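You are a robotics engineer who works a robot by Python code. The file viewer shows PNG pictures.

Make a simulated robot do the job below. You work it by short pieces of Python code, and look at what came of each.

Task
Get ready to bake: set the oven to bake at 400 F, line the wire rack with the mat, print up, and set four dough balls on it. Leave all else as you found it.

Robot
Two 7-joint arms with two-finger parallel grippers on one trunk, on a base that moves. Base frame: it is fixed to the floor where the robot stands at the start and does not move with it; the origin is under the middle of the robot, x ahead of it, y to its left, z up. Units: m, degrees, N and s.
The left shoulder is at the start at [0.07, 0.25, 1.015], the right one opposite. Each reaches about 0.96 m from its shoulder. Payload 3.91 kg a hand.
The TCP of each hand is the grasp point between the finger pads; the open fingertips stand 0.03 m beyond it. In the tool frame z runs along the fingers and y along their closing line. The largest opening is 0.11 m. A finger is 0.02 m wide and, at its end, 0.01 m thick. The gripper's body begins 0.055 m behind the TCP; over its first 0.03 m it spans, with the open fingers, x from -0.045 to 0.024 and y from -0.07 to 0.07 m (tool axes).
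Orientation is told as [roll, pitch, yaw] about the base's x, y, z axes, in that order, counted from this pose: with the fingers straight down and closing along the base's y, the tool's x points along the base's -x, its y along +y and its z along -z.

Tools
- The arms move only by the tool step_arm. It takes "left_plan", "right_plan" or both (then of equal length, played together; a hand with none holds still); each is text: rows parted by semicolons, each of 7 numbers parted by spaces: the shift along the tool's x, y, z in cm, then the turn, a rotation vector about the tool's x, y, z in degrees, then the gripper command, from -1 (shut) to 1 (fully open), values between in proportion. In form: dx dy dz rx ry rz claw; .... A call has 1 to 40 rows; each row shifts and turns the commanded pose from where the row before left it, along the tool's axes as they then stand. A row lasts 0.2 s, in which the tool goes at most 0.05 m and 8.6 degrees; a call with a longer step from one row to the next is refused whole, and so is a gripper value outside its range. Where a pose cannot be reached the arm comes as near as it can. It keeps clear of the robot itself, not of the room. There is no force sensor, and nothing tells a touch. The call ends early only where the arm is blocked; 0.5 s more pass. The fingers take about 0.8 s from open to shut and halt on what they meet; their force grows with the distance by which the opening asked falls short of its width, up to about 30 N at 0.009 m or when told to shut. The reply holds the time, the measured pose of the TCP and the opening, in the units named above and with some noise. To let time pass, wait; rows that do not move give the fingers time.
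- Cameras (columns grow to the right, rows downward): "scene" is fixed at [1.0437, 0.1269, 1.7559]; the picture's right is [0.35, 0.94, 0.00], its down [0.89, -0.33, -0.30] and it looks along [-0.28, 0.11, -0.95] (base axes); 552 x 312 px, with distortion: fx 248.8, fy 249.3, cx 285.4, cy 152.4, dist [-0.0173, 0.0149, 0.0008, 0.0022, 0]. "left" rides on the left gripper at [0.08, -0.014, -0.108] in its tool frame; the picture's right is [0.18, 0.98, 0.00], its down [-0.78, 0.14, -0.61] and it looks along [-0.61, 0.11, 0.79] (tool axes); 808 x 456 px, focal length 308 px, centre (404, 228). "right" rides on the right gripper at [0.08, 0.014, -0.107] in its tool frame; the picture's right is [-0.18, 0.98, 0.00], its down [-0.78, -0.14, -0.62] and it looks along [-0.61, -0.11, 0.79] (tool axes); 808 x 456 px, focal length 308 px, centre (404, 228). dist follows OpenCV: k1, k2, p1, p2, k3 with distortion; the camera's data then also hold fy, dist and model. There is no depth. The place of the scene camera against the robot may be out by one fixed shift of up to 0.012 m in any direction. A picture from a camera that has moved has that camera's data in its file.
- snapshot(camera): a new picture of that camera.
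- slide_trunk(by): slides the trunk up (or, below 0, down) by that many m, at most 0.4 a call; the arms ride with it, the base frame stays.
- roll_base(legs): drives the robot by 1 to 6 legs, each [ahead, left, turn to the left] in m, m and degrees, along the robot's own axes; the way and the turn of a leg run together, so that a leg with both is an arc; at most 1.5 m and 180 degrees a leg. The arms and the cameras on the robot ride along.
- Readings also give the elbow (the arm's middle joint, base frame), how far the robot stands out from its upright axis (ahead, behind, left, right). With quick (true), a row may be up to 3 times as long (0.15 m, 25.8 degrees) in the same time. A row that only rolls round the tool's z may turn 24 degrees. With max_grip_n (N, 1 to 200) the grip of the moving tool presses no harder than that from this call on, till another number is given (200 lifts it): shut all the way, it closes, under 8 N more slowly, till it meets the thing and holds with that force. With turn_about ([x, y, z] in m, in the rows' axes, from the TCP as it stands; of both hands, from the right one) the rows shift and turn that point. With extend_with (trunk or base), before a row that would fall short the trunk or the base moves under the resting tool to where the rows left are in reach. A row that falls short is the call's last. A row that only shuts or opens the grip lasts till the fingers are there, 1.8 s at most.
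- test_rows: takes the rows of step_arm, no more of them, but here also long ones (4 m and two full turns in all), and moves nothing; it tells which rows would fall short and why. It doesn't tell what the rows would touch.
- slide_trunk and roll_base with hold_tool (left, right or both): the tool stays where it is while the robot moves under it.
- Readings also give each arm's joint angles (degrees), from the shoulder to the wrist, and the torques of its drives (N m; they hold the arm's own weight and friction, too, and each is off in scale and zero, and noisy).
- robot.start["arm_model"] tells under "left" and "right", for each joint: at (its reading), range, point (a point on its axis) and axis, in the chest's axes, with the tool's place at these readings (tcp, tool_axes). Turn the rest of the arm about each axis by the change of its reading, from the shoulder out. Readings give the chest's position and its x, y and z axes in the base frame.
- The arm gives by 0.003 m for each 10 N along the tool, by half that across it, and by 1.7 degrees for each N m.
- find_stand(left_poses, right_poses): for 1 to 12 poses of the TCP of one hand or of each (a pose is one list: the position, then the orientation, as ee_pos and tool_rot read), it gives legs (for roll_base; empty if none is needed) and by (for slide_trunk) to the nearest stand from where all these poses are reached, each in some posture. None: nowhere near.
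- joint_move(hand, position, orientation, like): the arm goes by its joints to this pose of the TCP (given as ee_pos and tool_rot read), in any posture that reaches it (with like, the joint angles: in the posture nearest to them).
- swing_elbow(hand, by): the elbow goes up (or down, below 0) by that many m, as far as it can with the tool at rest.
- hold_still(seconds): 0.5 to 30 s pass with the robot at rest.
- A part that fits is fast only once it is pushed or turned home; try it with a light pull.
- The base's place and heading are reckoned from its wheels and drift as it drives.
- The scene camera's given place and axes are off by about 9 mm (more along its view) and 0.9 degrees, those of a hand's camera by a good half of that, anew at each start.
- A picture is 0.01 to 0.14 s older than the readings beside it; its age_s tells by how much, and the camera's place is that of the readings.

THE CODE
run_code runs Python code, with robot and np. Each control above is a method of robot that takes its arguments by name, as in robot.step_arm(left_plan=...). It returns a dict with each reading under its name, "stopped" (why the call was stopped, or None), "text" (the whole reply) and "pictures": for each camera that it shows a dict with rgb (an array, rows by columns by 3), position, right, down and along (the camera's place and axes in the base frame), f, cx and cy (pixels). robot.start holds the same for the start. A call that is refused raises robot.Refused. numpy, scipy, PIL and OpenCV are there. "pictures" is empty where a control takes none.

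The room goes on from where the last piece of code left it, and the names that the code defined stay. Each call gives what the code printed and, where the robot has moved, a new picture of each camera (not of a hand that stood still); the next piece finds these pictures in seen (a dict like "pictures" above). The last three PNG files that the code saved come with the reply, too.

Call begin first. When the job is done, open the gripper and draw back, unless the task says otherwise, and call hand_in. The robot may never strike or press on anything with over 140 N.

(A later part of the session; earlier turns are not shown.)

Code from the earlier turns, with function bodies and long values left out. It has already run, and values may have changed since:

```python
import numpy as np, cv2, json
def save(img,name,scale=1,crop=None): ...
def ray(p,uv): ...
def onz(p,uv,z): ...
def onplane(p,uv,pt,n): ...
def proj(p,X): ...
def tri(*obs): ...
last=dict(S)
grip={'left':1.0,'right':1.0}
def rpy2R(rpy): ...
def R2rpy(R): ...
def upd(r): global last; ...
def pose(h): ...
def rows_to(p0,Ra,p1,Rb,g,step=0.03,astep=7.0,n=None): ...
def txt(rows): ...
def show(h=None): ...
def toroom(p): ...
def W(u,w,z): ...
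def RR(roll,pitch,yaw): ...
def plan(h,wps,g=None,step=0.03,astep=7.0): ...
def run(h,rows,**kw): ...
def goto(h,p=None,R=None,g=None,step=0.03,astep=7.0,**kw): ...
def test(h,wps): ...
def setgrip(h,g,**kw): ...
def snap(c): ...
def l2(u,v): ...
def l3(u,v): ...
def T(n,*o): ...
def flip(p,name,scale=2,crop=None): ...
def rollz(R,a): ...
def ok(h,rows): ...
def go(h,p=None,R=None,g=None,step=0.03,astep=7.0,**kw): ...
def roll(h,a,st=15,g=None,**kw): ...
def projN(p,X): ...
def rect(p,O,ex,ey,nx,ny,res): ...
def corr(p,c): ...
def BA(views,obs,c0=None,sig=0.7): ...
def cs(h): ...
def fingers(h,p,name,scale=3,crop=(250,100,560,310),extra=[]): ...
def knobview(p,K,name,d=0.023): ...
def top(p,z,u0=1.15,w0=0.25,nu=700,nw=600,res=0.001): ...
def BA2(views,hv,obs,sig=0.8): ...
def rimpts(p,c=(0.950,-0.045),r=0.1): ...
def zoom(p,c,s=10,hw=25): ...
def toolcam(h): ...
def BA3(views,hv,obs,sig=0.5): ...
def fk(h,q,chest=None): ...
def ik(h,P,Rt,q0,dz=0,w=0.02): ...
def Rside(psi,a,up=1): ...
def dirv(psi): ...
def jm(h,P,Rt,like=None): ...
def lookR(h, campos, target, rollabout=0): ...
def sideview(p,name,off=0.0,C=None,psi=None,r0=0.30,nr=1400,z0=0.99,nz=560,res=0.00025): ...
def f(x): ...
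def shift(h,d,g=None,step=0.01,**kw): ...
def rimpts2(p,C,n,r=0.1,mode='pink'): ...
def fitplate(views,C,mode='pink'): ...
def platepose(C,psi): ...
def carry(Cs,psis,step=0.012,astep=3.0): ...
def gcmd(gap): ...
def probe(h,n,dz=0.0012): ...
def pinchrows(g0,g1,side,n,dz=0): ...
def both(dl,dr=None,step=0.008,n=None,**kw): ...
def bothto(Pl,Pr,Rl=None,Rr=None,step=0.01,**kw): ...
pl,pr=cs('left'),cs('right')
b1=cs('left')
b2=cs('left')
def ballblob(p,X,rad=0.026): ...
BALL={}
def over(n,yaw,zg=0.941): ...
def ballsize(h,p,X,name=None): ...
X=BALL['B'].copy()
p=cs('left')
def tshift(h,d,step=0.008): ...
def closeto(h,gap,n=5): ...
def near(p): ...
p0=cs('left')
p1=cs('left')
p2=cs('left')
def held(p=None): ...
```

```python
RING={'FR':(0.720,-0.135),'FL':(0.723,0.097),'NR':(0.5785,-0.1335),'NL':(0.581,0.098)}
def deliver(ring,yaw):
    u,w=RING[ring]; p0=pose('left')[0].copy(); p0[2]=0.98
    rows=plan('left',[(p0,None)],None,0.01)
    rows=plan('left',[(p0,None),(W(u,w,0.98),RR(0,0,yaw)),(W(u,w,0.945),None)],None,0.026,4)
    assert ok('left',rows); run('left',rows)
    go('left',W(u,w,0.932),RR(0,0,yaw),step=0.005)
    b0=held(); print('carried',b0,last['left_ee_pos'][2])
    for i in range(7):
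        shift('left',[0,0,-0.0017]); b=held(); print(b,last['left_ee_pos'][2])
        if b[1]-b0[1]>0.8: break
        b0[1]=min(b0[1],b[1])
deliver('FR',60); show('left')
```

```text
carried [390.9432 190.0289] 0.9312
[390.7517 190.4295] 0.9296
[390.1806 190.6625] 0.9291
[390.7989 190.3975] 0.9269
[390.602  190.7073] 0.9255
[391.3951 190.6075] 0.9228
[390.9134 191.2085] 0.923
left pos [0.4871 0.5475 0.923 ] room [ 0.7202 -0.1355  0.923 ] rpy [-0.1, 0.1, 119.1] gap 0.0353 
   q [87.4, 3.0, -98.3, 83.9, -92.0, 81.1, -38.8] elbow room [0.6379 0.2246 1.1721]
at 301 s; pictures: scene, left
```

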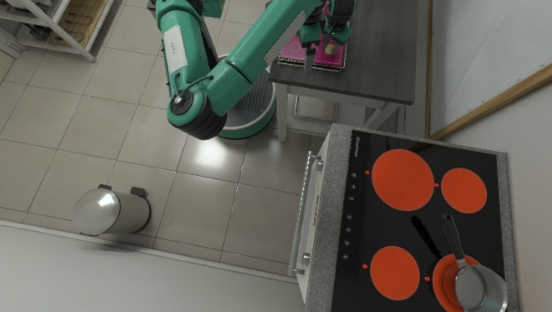

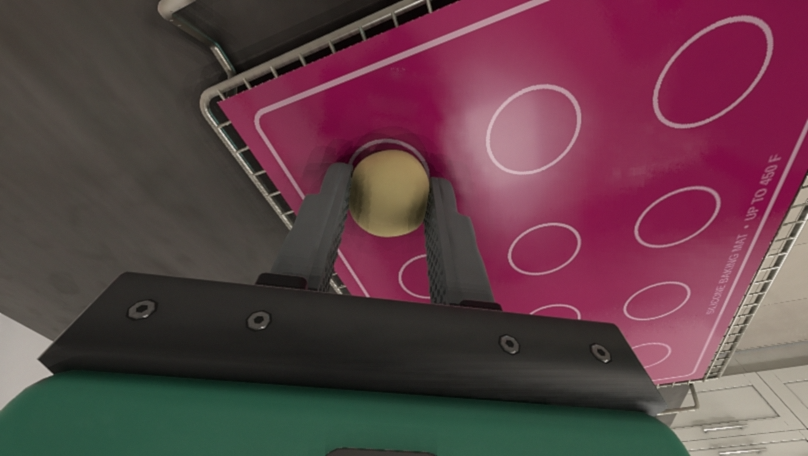

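```python
def release():
    g0=grip['left']
    run('left',[[0,0,0,0,0,0,g] for g in np.linspace(g0,gcmd(0.057),6)[1:]]+[[0,0,0,0,0,0,gcmd(0.057)]]); pa=cs('left')
    shift('left',[0,0,0.07],step=0.012); pb=cs('left'); return pa,pb
pa,pb=release()
def hover(n,yaw):
    X=BALL[n].copy();X[2]=1.0
    go('left',X,RR(0,0,yaw),astep=6,step=0.04)
    X[2]=0.972; go('left',X,RR(0,0,yaw),step=0.015); show('left')
    p=cs('left'); return ballsize('left',p,BALL[n],'a.png')
w,c,_=hover('D',85)
save(np.hstack([pa['rgb'][60:290,290:490],pb['rgb'][60:290,290:490]]),'b.png',3)
```

```text
left pos [-0.0957  0.9027  0.9723] room [0.7245 0.547  0.9723] rpy [-0.1, -0.2, 144.2] gap 0.0573 
   q [93.2, 75.4, -98.2, 88.1, -89.3, 84.7, -82.4] elbow room [0.3551 0.6045 1.1965]
width 0.0418 length 0.0438 centre in tool [-0.0051 -0.0006  0.0584]
at 310 s; pictures: scene, left, a.png, b.png
```

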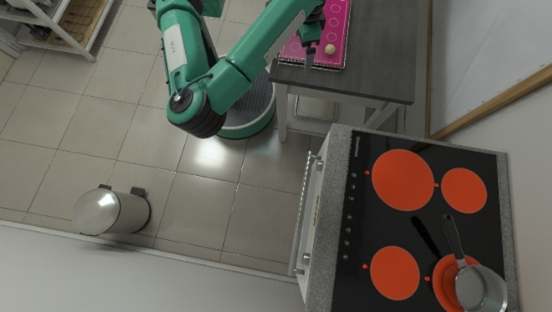

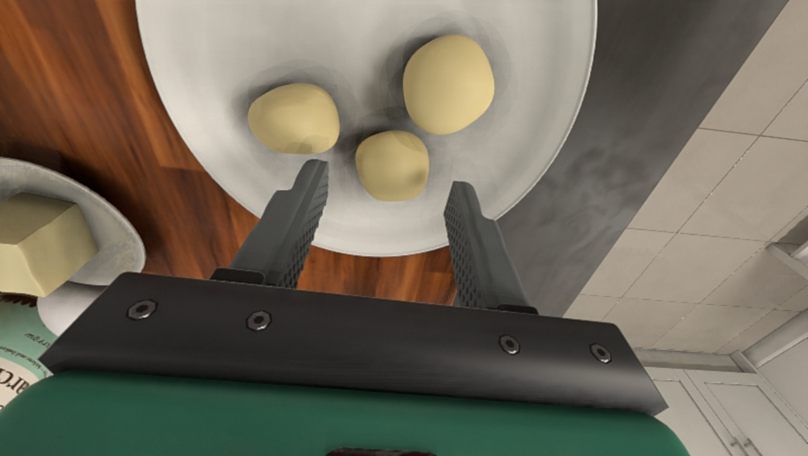

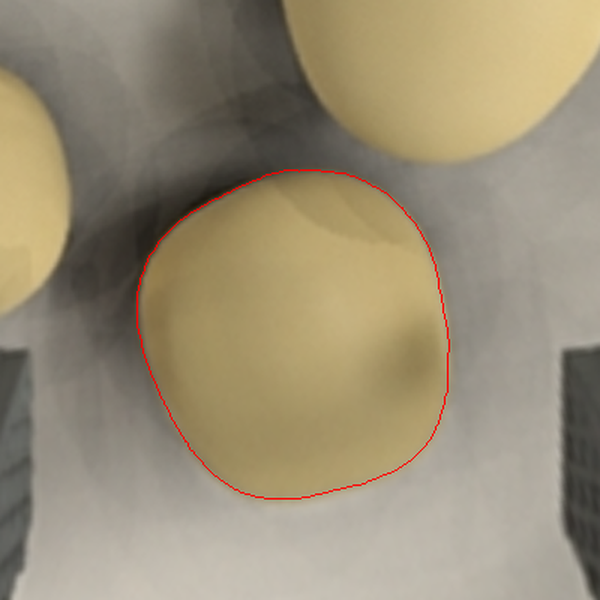

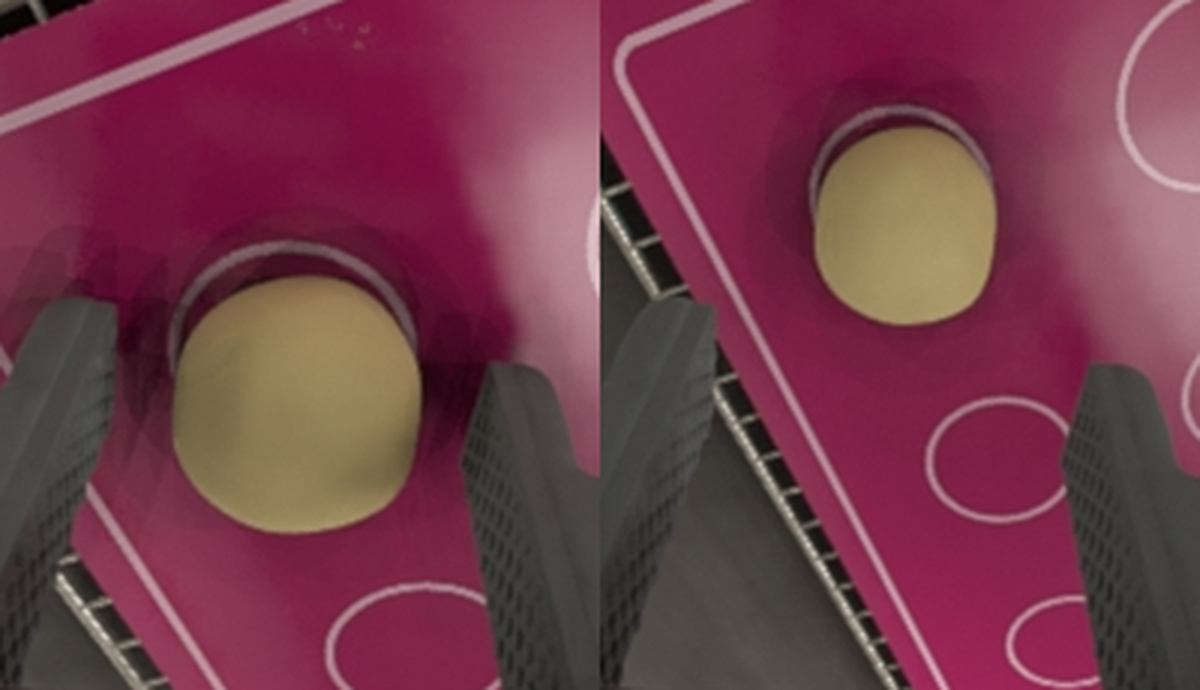

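```python
def take(n,yaw,sq=0.0062,dx=0.0,zg=0.940):
    X=pose('left')[0].copy(); go('left',X,RR(0,0,yaw)); p=cs('left'); w,c,_=ballsize('left',p,BALL[n])
    tshift('left',[dx,c[1],pose('left')[0][2]-zg]); p0=cs('left')
    closeto('left',w-sq); p1=cs('left')
    shift('left',[0,0,0.02],step=0.007); p2=cs('left'); upd(robot.hold_still(seconds=2)); show('left'); p3=cs('left')
    print(held(p1),held(p2),held(p3))
    save(np.hstack([near(p0),near(p1),near(p3)]),'a.png',2.6)
take('D',98,dx=-0.002)
```

```text
width 0.0402 length 0.0432 centre in tool [-0.0031 -0.0006  0.0584]
gap 0.0337
left pos [-0.0978  0.904   0.9585] room [0.7245 0.5494 0.9585] rpy [-0.1, -0.1, 157.1] gap 0.0337 
   q [90.6, 75.4, -97.5, 87.5, -89.6, 82.9, -70.2] elbow room [0.3556 0.6039 1.1943]
[389.0094 191.6512] [388.8997 190.3389] [388.5526 190.3359]
at 318 s; pictures: scene, left, a.png
```

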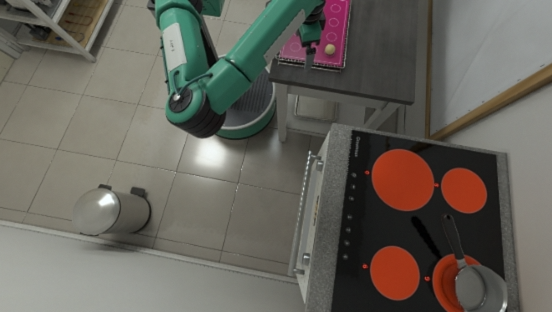

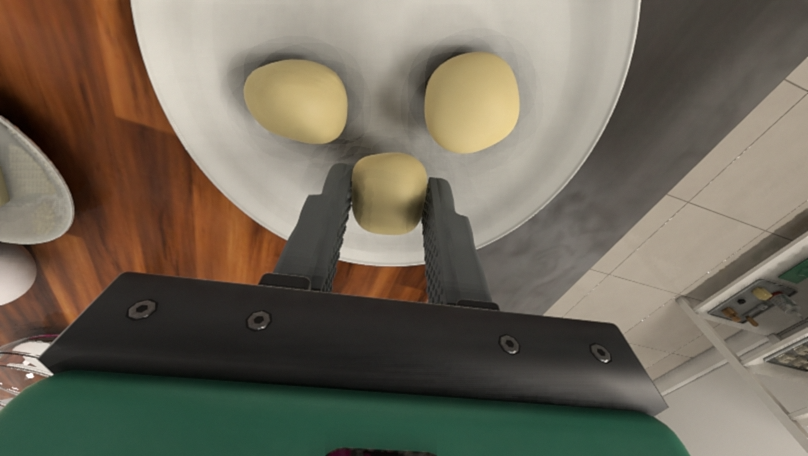

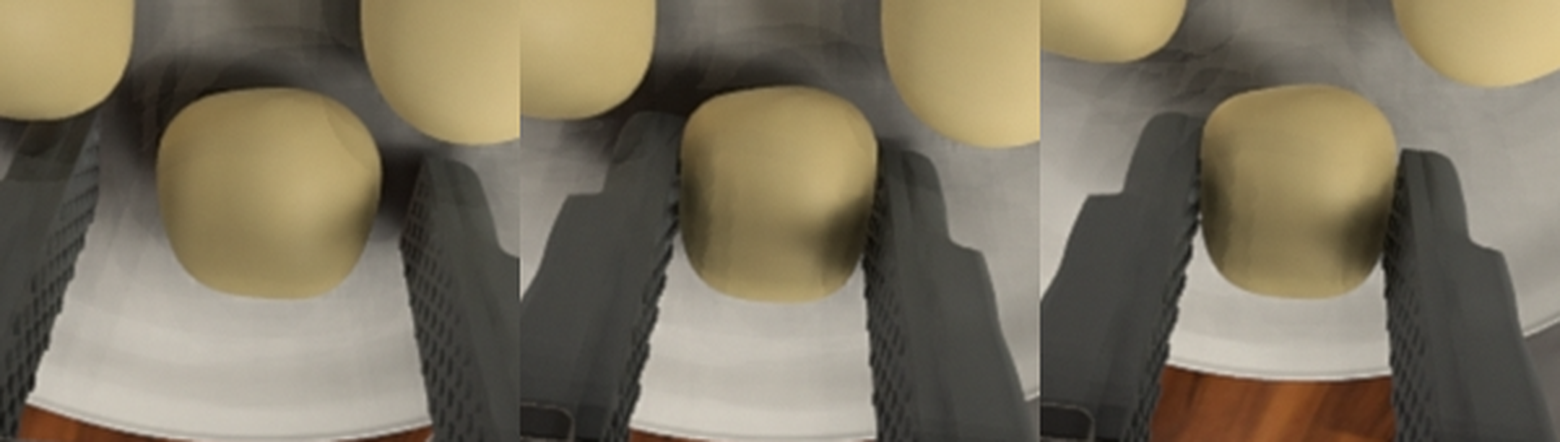

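```python
go('right',W(0.60,-0.44,1.15),RR(0,0,20))
deliver('NR',60); show('left')
```

```text
carried [387.9745 189.4506] 0.9319
[388.0156 190.1179] 0.931
[388.0711 190.0065] 0.9286
[387.9885 190.2289] 0.9277
[388.1993 190.0662] 0.9254
[388.2435 189.6136] 0.9242
[388.1568 190.1627] 0.9237
[387.826  189.9167] 0.9216
left pos [0.4129 0.4273 0.9216] room [ 0.5789 -0.1338  0.9216] rpy [0.0, -0.1, 118.9] gap 0.0337 
   q [86.7, 3.5, -99.9, 106.0, -96.2, 81.2, -17.1] elbow room [0.639  0.226  1.1708]
at 332 s; pictures: scene, right, left
```

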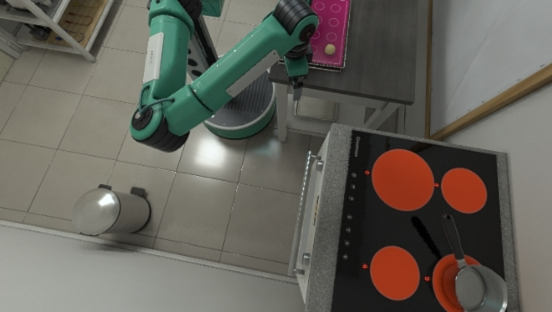

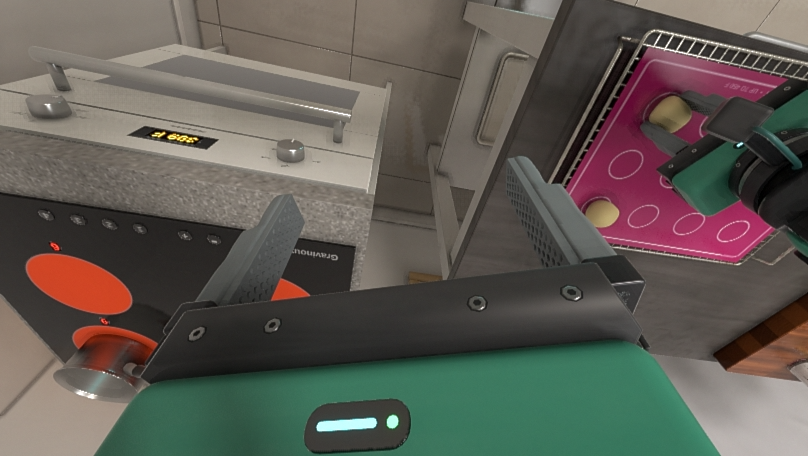

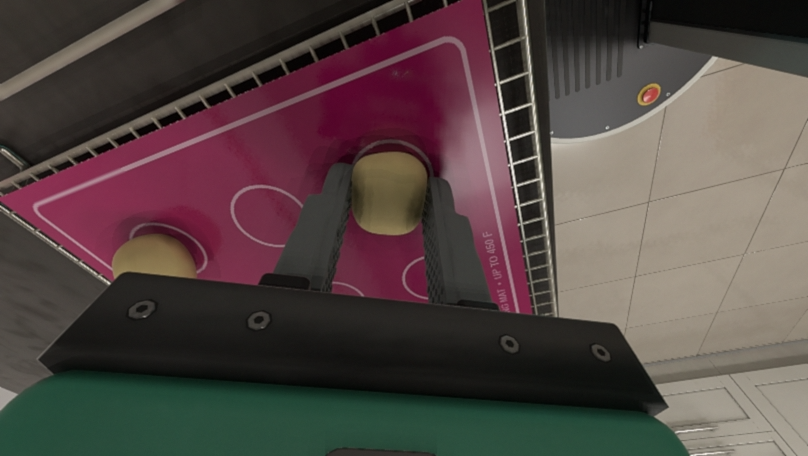

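```python
pa,pb=release()
save(np.hstack([pa['rgb'][60:290,290:490],pb['rgb'][60:290,290:490]]),'b.png',3)
w,c,_=hover('C',30)
```

```text
pos err [-0.0006 -0.0032 -0.0025]
left pos [-0.0683  0.8637  0.9719] room [0.7052 0.5034 0.9719] rpy [-0.3, 0.2, 88.7] gap 0.0568 
   q [87.9, 76.9, -92.3, 96.4, -90.7, 85.5, -131.1] elbow room [0.3438 0.6072 1.1923]
width 0.0388 length 0.046 centre in tool [-0.0019  0.0009  0.0535]
at 340 s; pictures: scene, left, b.png, a.png
```

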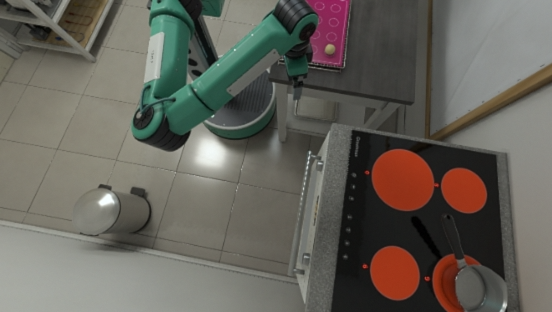

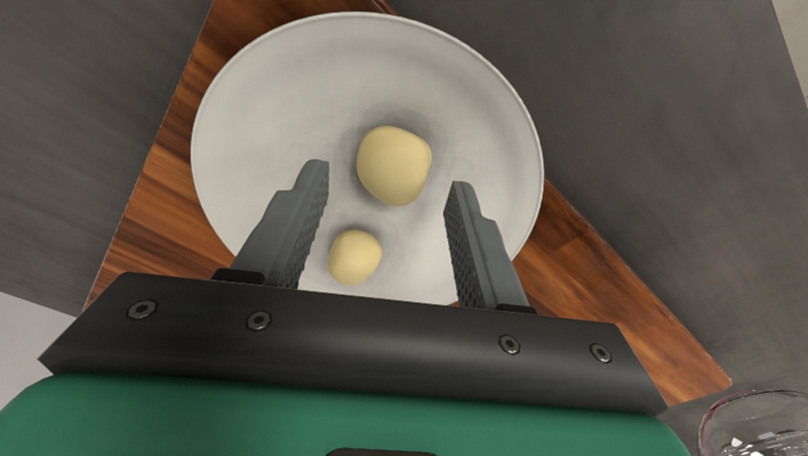

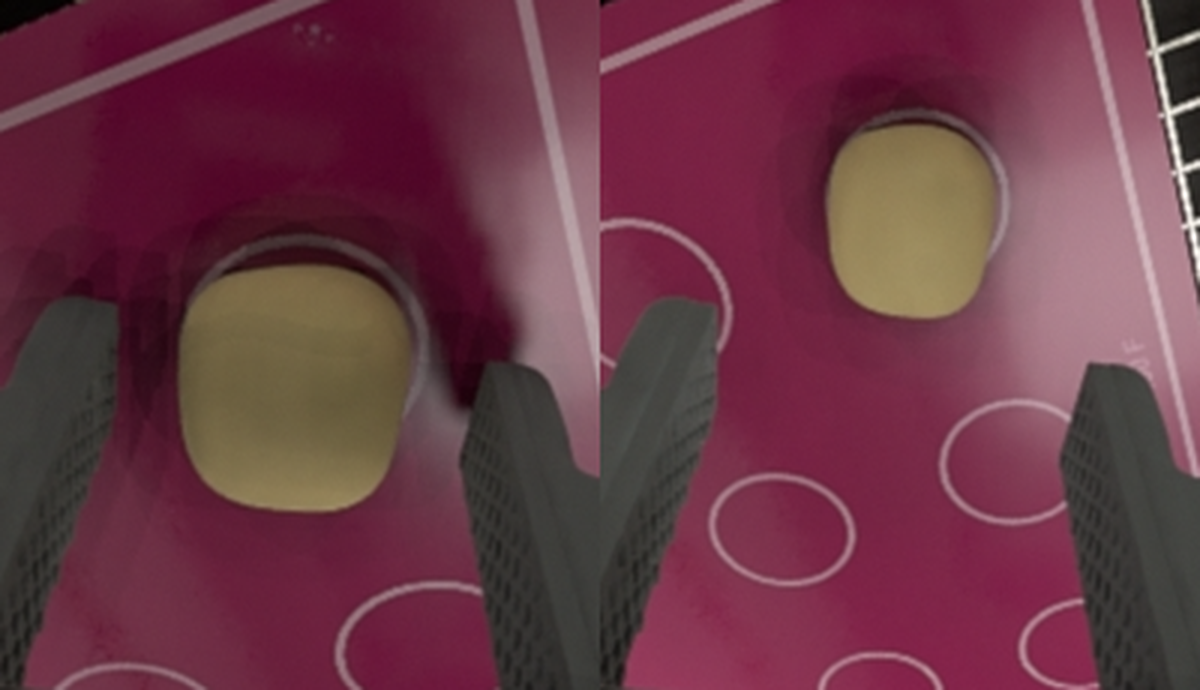

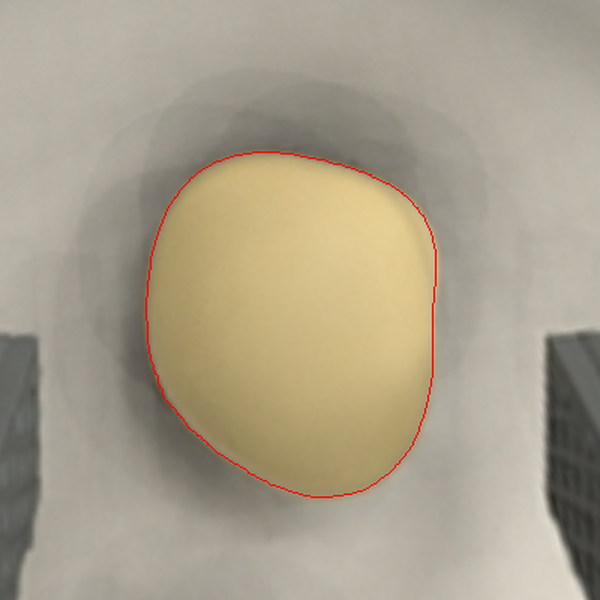

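```python
take('C',30,sq=0.0055,dx=0.001,zg=0.940)
```

```text
width 0.039 length 0.0458 centre in tool [-0.0013  0.0011  0.0519]
gap 0.0336
left pos [-0.0697  0.8627  0.9597] room [0.7036 0.5041 0.9597] rpy [-0.1, -0.5, 89.1] gap 0.0335 
   q [86.3, 77.1, -91.9, 96.6, -91.8, 84.2, -130.4] elbow room [0.3431 0.6056 1.1892]
[391.1758 192.1609] [391.0658 191.119 ] [390.9171 190.9167]
at 346 s; pictures: scene, left, a.png
```

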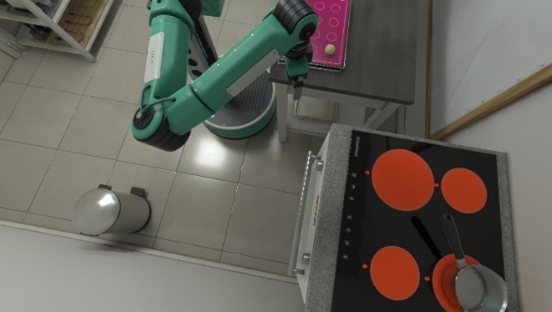

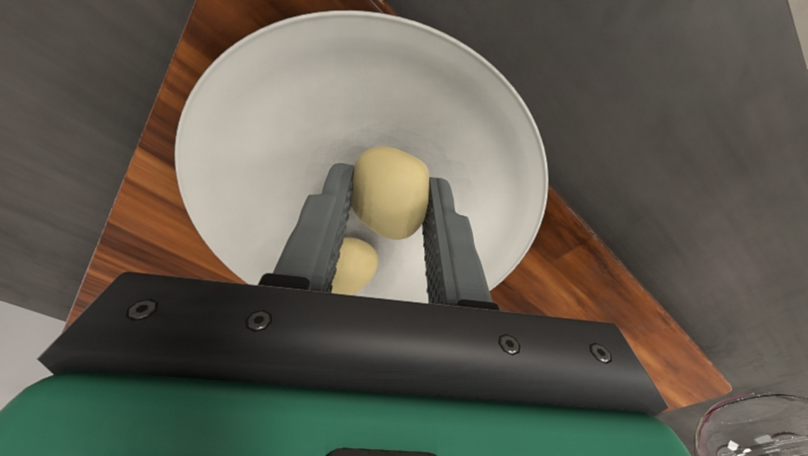

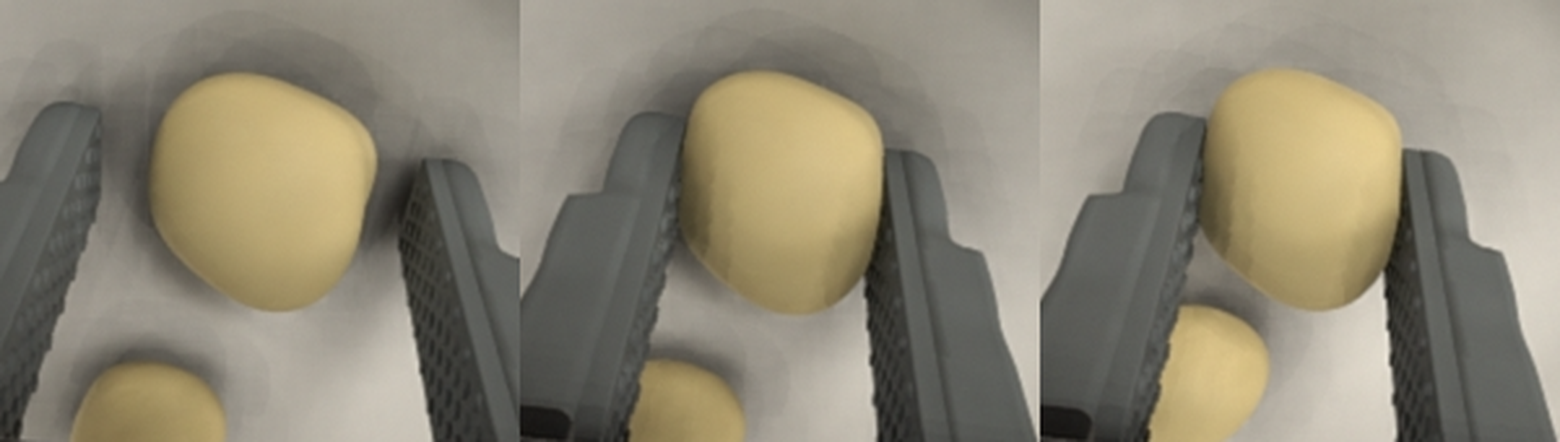

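```python
def deliver2(ring,yaw,z=0.921):
    u,w=RING[ring]; p0=pose('left')[0].copy(); p0[2]=0.98
    rows=plan('left',[(p0,None),(W(u,w,0.98),RR(0,0,yaw)),(W(u,w,0.945),None)],None,0.024,4)
    assert ok('left',rows); run('left',rows)
    go('left',W(u,w,0.93),RR(0,0,yaw),step=0.005); b0=held(); print('carried',b0)
    assert abs(b0[1]-190)<4
    go('left',W(u,w,z),RR(0,0,yaw),step=0.002); print(held(),last['left_ee_pos'][2])
deliver2('NL',30)
pa,pb=release()
save(np.hstack([pa['rgb'][60:290,290:490],pb['rgb'][60:290,290:490]]),'b.png',3)
BALL['A']=BALL['A']+W(0,0.002,0.002)
w,c,_=hover('A',102)
```

```text
carried [392.2632 187.8314]
[391.4174 189.265 ] 0.9207
left pos [-0.0521  0.9351  0.9729] room [0.7747 0.5263 0.9729] rpy [-0.2, -0.2, 161.0] gap 0.0566 
   q [85.5, 67.7, -88.2, 80.3, -91.6, 87.1, -65.7] elbow room [0.4068 0.5879 1.1832]
width 0.0428 length 0.038 centre in tool [-0.0019  0.0005  0.0544]
at 361 s; pictures: scene, left, b.png, a.png
```

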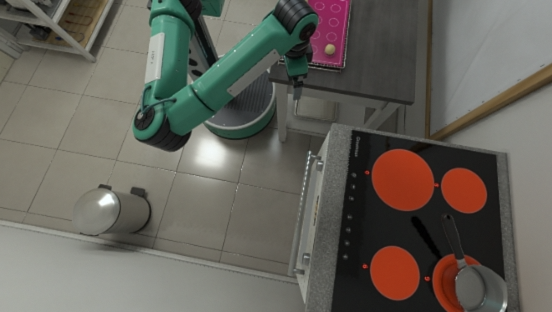

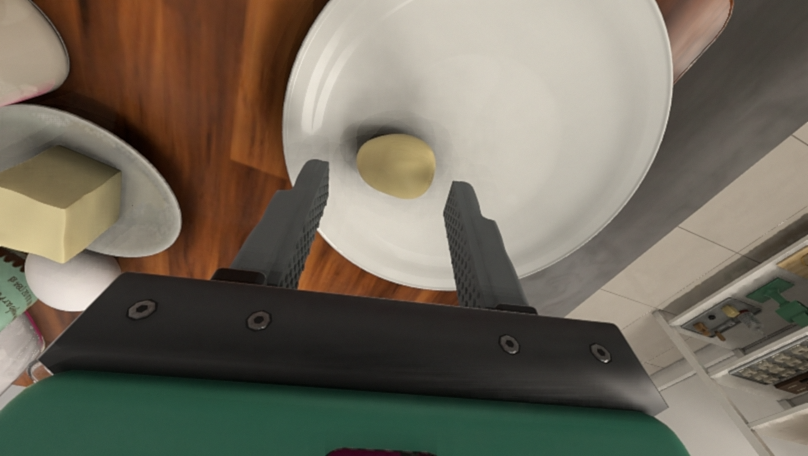

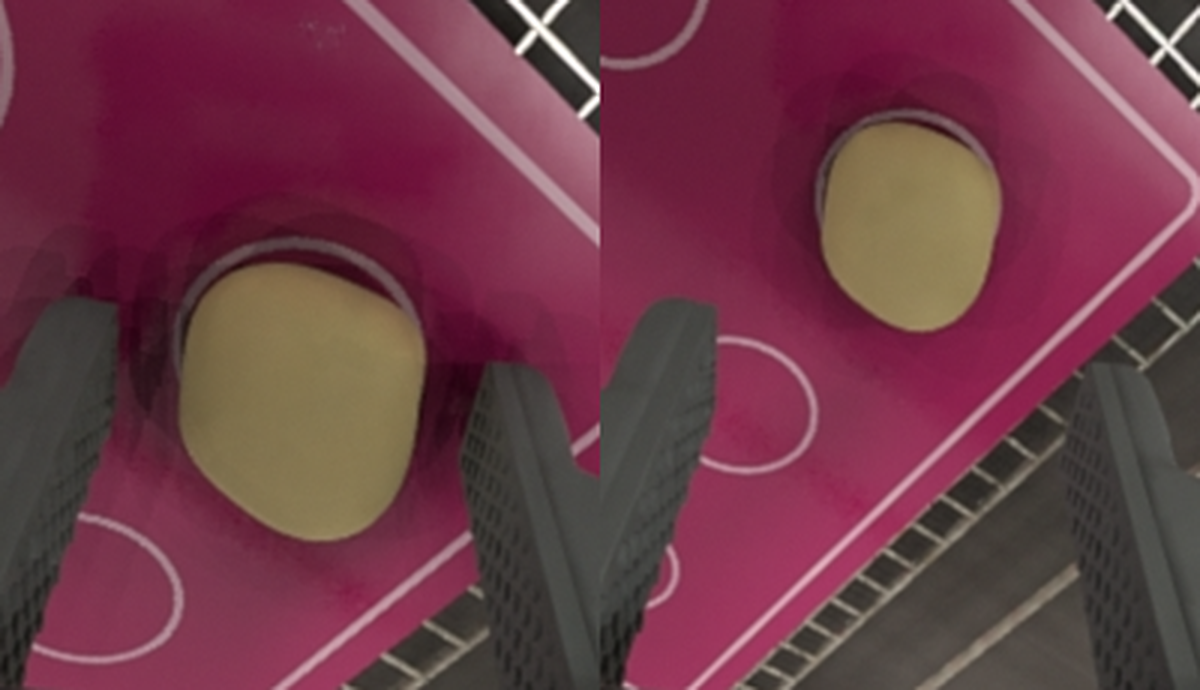

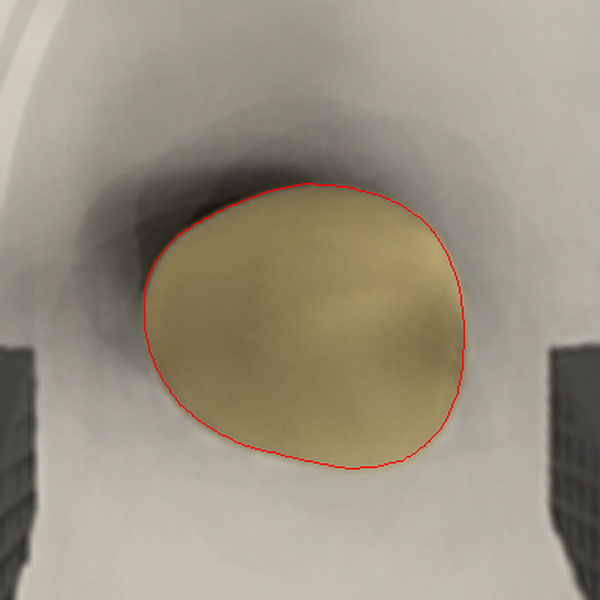

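```python
setgrip('left',gcmd(0.052))
take('A',100,sq=0.0088,dx=0.0,zg=0.943)
```

```text
left gap 0.0515
width 0.043 length 0.038 centre in tool [-0.0032 -0.0011  0.0541]
gap 0.0342
left pos [-0.0505  0.9357  0.9632] room [0.776  0.5252 0.9632] rpy [-0.3, 0.3, 159.0] gap 0.034 
   q [84.0, 67.6, -87.6, 80.1, -91.6, 86.0, -67.8] elbow room [0.4051 0.5857 1.179 ]
[391.6096 194.1881] [391.5706 193.4527] [391.3219 193.0898]
at 369 s; pictures: scene, left, a.png
```

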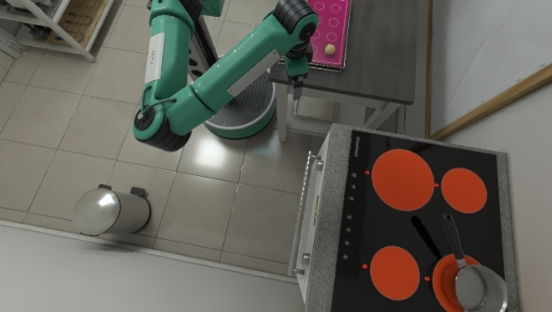

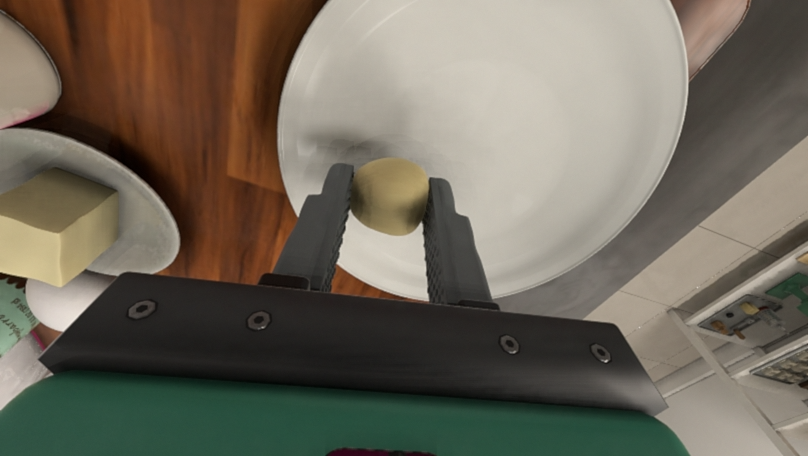

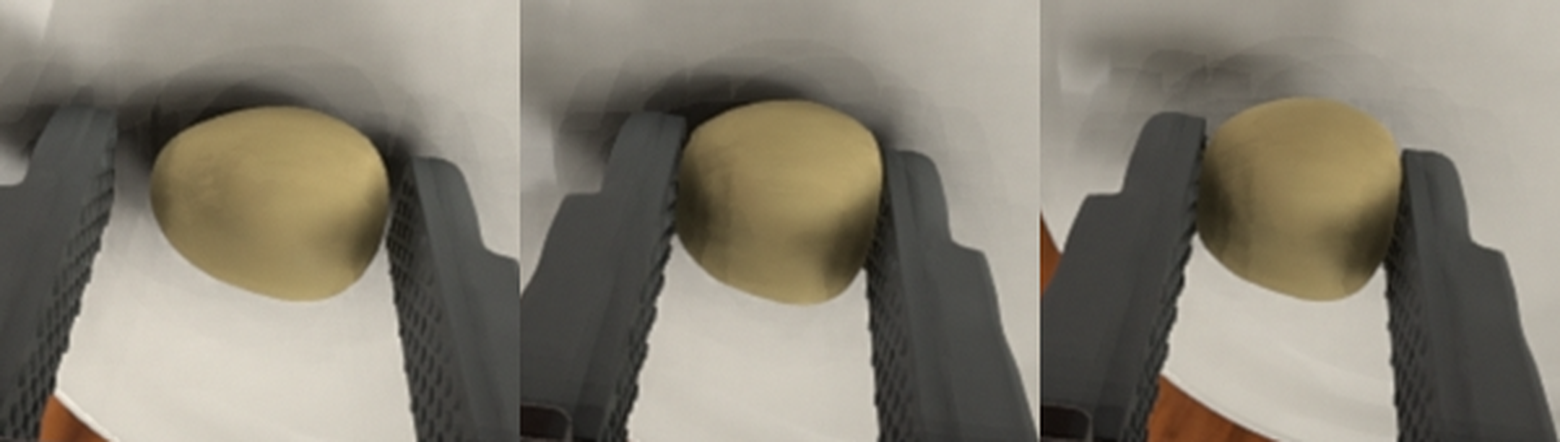

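```python
deliver2('FL',70,z=0.9235)
run('left',[[0,0,0,0,0,0,g] for g in np.linspace(grip['left'],gcmd(0.057),8)[1:]]); upd(robot.hold_still(seconds=1.5)); pa=cs('left')
shift('left',[0,0,0.07],step=0.012); upd(robot.hold_still(seconds=1)); pb=cs('left')
save(np.hstack([pa['rgb'][60:290,290:490],pb['rgb'][60:290,290:490]]),'b.png',3)
```

```text
carried [392.8638 194.7065]
Traceback (most recent call last):
  File "code79", line 2, in <module>
    deliver2('FL',70,z=0.9235)
    ~~~~~~~~^^^^^^^^^^^^^^^^^^
  File "code77", line 7, in deliver2
    assert abs(b0[1]-190)<4
           ^^^^^^^^^^^^^^^^
AssertionError
at 375 s; pictures: scene, left
```

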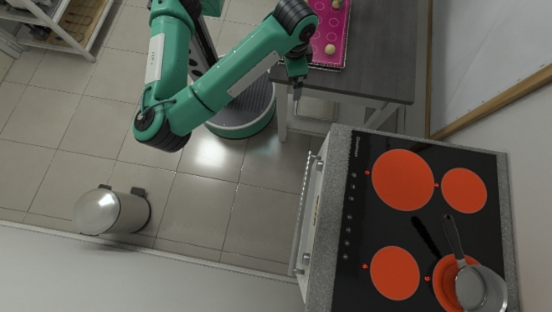

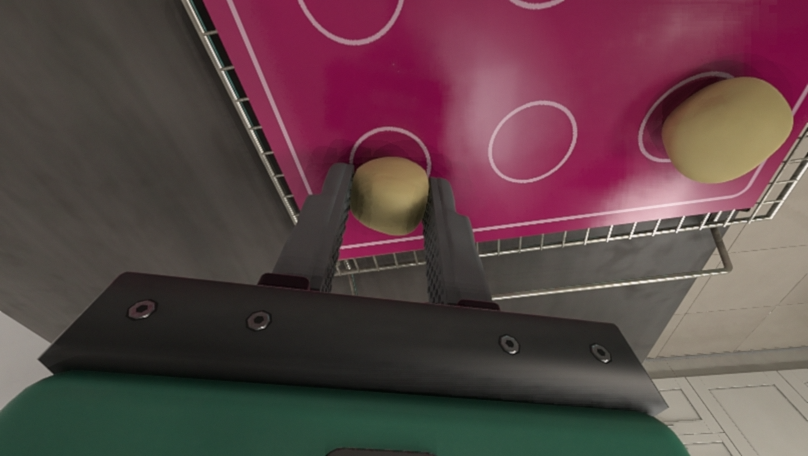

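```python
tshift('left',[0.003,0,pose('left')[0][2]-0.923],step=0.002); print(held(),last['left_ee_pos'][2])
run('left',[[0,0,0,0,0,0,g] for g in np.linspace(grip['left'],gcmd(0.057),6)[1:]]); upd(robot.hold_still(seconds=1.5)); pa=cs('left')
shift('left',[0,0,0.07],step=0.012); upd(robot.hold_still(seconds=1)); pb=cs('left')
save(np.hstack([pa['rgb'][60:290,290:490],pb['rgb'][60:290,290:490]]),'b.png',3)
```

```text
[395.0327 193.9374] 0.9224
at 382 s; pictures: scene, left, b.png
```

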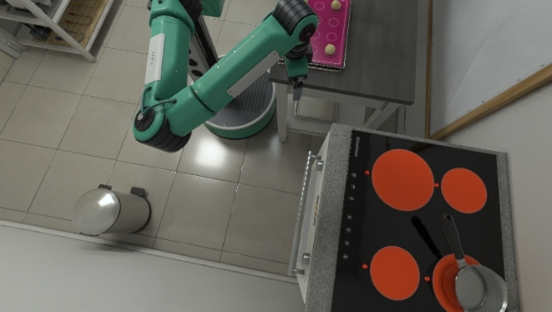

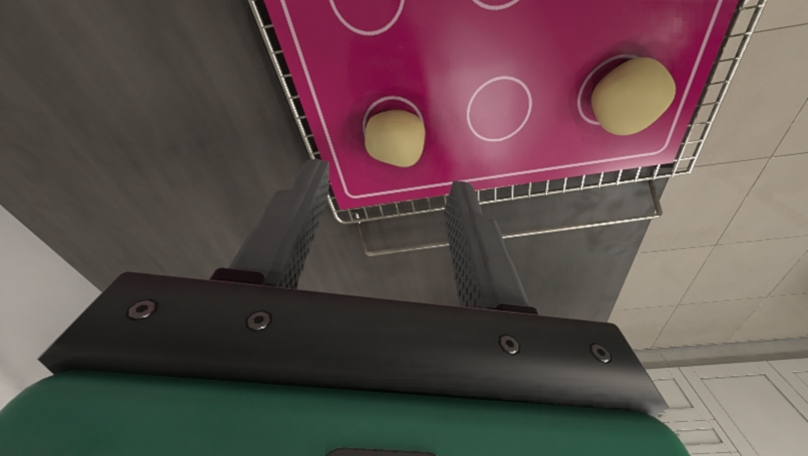

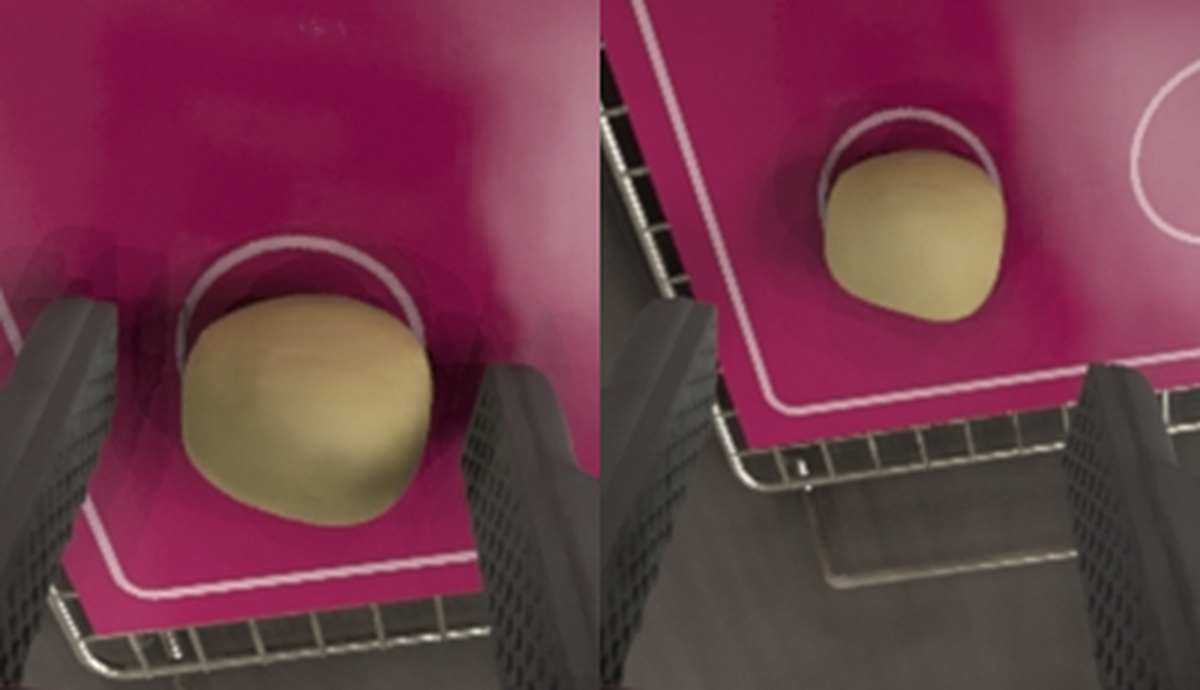

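```python
go('left',W(0.66,0.44,1.10),RR(0,0,50),astep=8); b3=cs('left')
x=fitplate([b1,b2,b3],W(0.737,0.514,0.915),mode='any'); CB=W(*x[:3])
go('left',W(0.60,0.44,1.13),RR(0,0,50),g=gcmd(0.019))
RS=Rside(-8,22,1)
Pp=CB-0.17*dirv(-8); Pp[2]=1.08
jm('left',Pp,RS,[-44.6,45,45.2,120.1,-94.2,33.4,56.7])
```

```text
plate [0.7366 0.5142 0.9184] normal tilt deg [0.0278 0.0876] [90, 90, 79] 0.44966457517026914
ik [ -22.   37.   60.  127. -101.   69.   72.] 0.0 [0.1303 0.4738 0.9063]
left pos [-0.1686  0.764   1.0795] room [0.568  0.538  1.0795] rpy [68.1, 0.3, -39.0] gap 0.0188 
   q [22.6, 131.5, -67.0, 127.8, -93.5, -28.8, 103.6] elbow room [0.1463 0.5317 1.4279]
at 391 s; pictures: scene, left
```

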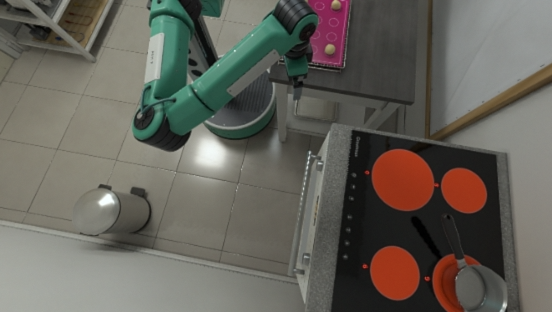

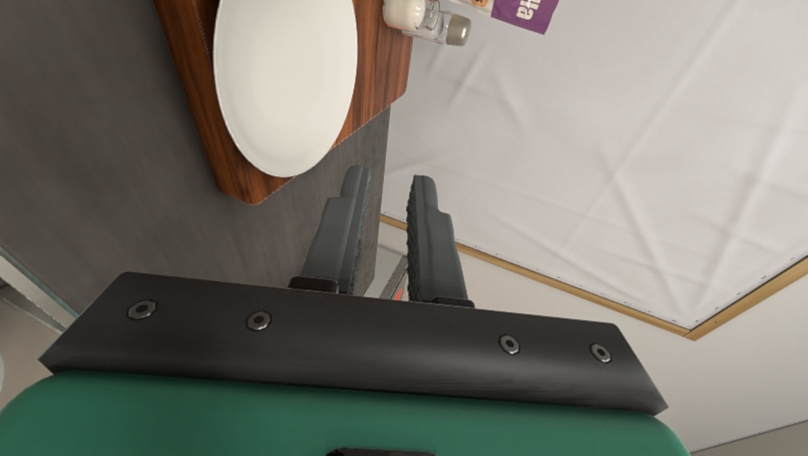

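```python
def pp(C,psi,dz=0.0105):
    return np.array(C)-0.113*dirv(psi)+[0,0,dz],Rside(psi,22,1)
Pg=CB-0.113*dirv(-8);Pg[2]=0.926
way=[(Pg-0.05*dirv(-8),RS),(Pg,RS),(Pg+[0,0,0.05],RS),pp(W(0.80,0.34,0.972),-25),pp(W(0.88,0.24,0.972),-33),pp(W(0.95,0.11,0.96),-42),pp(W(0.943,-0.0415,0.95),-65),pp(W(0.943,-0.0415,0.88),-65)]
rows=plan('left',way,None,0.035,6);print(len(rows),ok('left',rows))
q=last['left_joint angles']
for P,Rt in way:
    q,e,el=ik('left',P,Rt,q);print(q.round(0),round(e,3),el)
```

```text
29 True
[ 12. 110. -70. 119. -83. -37.  81.] 0.0 [0.2143 0.6024 1.3148]
[ 15. 105. -64. 116. -77. -29.  76.] 0.0 [0.2192 0.6117 1.2812]
[ 28. 110. -70. 120. -77. -22.  77.] 0.0 [0.1856 0.6036 1.3019]
[ 20.  94. -47. 122. -33.  -7.  24.] 0.0 [0.2427 0.6211 1.2114]
[ 44.  73. -59. 113.  61. -15. -76.] 0.0 [0.3323 0.6001 1.109 ]
[ 55.  54. -65.  99.  71. -21. -92.] 0.0 [0.4451 0.5335 1.0571]
[  45.   26.  -38.   82.   89.  -51. -135.] 0.0 [0.5021 0.3898 0.9478]
[  39.   23.  -36.   77.   89.  -50. -145.] 0.0 [0.4842 0.3688 0.9175]
at 391 s; pictures: scene
```

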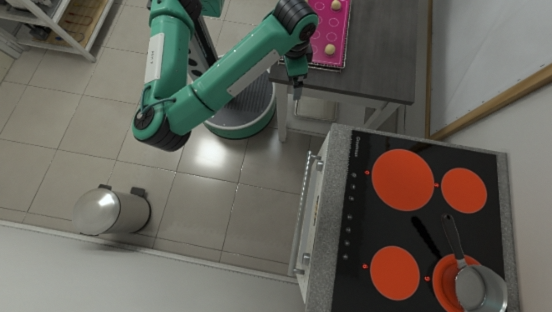

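```python
go('left',Pg-0.05*dirv(-8)+[0,0,0.002],RS,step=0.02); show('left')
Pv,Rv=lookR('right',W(0.66,0.03,1.02),W(0.69,0.52,0.96))
go('right',W(0.66,-0.15,1.10),RR(0,-30,60),astep=6)
go('right',Pv,Rv,astep=6); show('right')
go('left',Pg-0.012*dirv(-8),RS,step=0.008); show('left')
p=cs('right'); sideview(p,'a.png',0,CB,-8,r0=0.22,z0=1.0)
pl=cs('left'); save(pl['rgb'],'b.png',4,(290,90,510,290))
```

```text
left pos [-0.1632  0.7687  0.928 ] room [0.5749 0.5358 0.928 ] rpy [67.9, -0.3, -39.0] gap 0.0188 
   q [20.6, 110.4, -76.2, 119.8, -84.7, -34.7, 81.1] elbow room [0.1997 0.6039 1.3102]
TEST: right hand would fall short: row 9, 10, 11 (row 9: joint 7 at its end (1 is at the shoulder); short by 0.011 m and 1.0 degrees; another posture of the arm reaches the last pose; with extend_with the robot looks for a place from which the rows are in reach)
Traceback (most recent call last):
  File "code83", line 5, in <module>
    go('right',Pv,Rv,astep=6); show('right')
    ~~^^^^^^^^^^^^^^^^^^^^^^^
  File "code14", line 8, in go
    if not ok(h,rows): raise Exception('not in reach')
                       ^^^^^^^^^^^^^^^^^^^^^^^^^^^^^^^
Exception: not in reach
at 396 s; pictures: scene, right, left
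```

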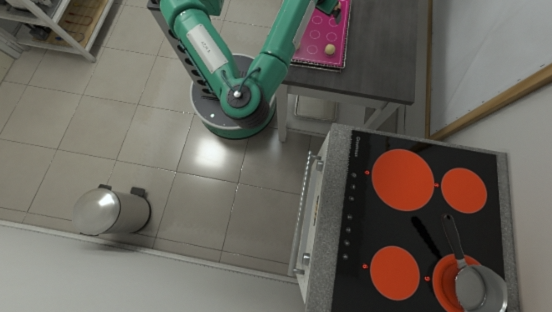

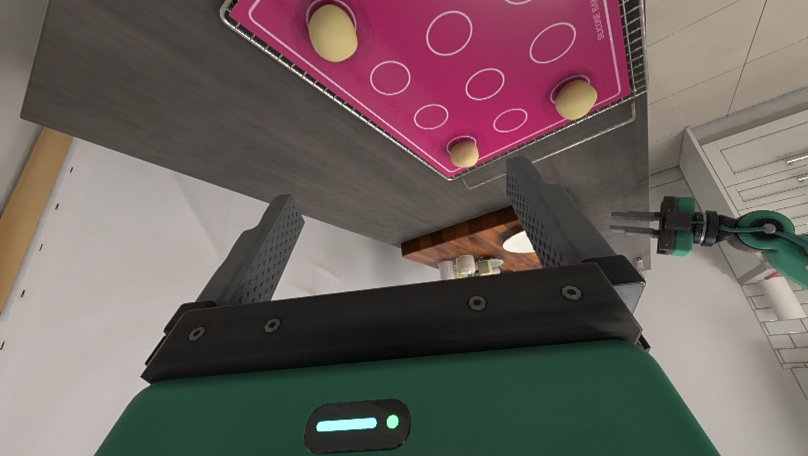

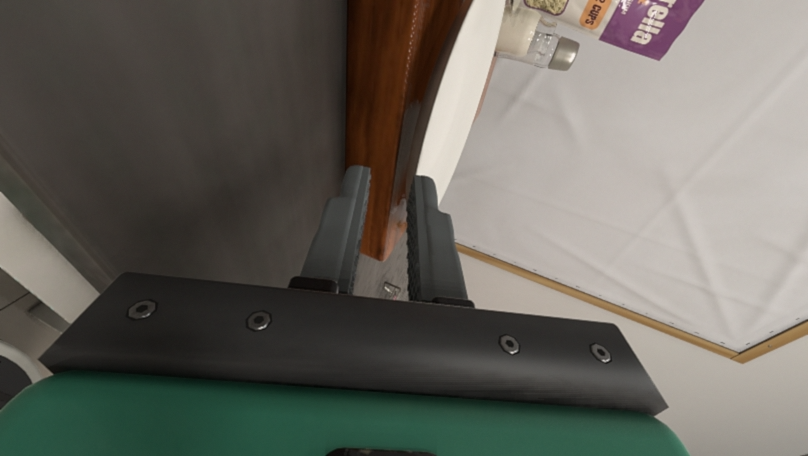

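```python
Pv,Rv=lookR('right',W(0.62,0.0,1.02),W(0.76,0.52,0.96))
go('right',Pv,Rv,astep=6); show('right')
go('left',Pg-0.012*dirv(-8)+[0,0,0.001],RS,step=0.008); show('left')
p=cs('right'); sideview(p,'a.png',0,CB,-8,r0=0.22,z0=1.0)
pl=cs('left'); save(pl['rgb'],'b.png',4,(290,90,510,290))
```

```text
pos err [0.0017 0.0044 0.0011]
right pos [0.228  0.6313 1.0042] room [0.6586 0.1297 1.0042] rpy [-10.1, -44.7, 148.3] gap 0.1099 
   q [79.5, 17.1, -87.3, 111.0, -116.9, 50.3, -165.6] elbow room [ 0.6203 -0.3755  1.1213]
left pos [-0.1401  0.8002  0.9289] room [0.6137 0.5322 0.9289] rpy [68.2, 0.1, -39.1] gap 0.0188 
   q [21.6, 107.0, -70.9, 118.0, -78.7, -29.2, 75.9] elbow room [0.2078 0.61   1.2882]
at 401 s; pictures: scene, right, left, a.png, b.png
```

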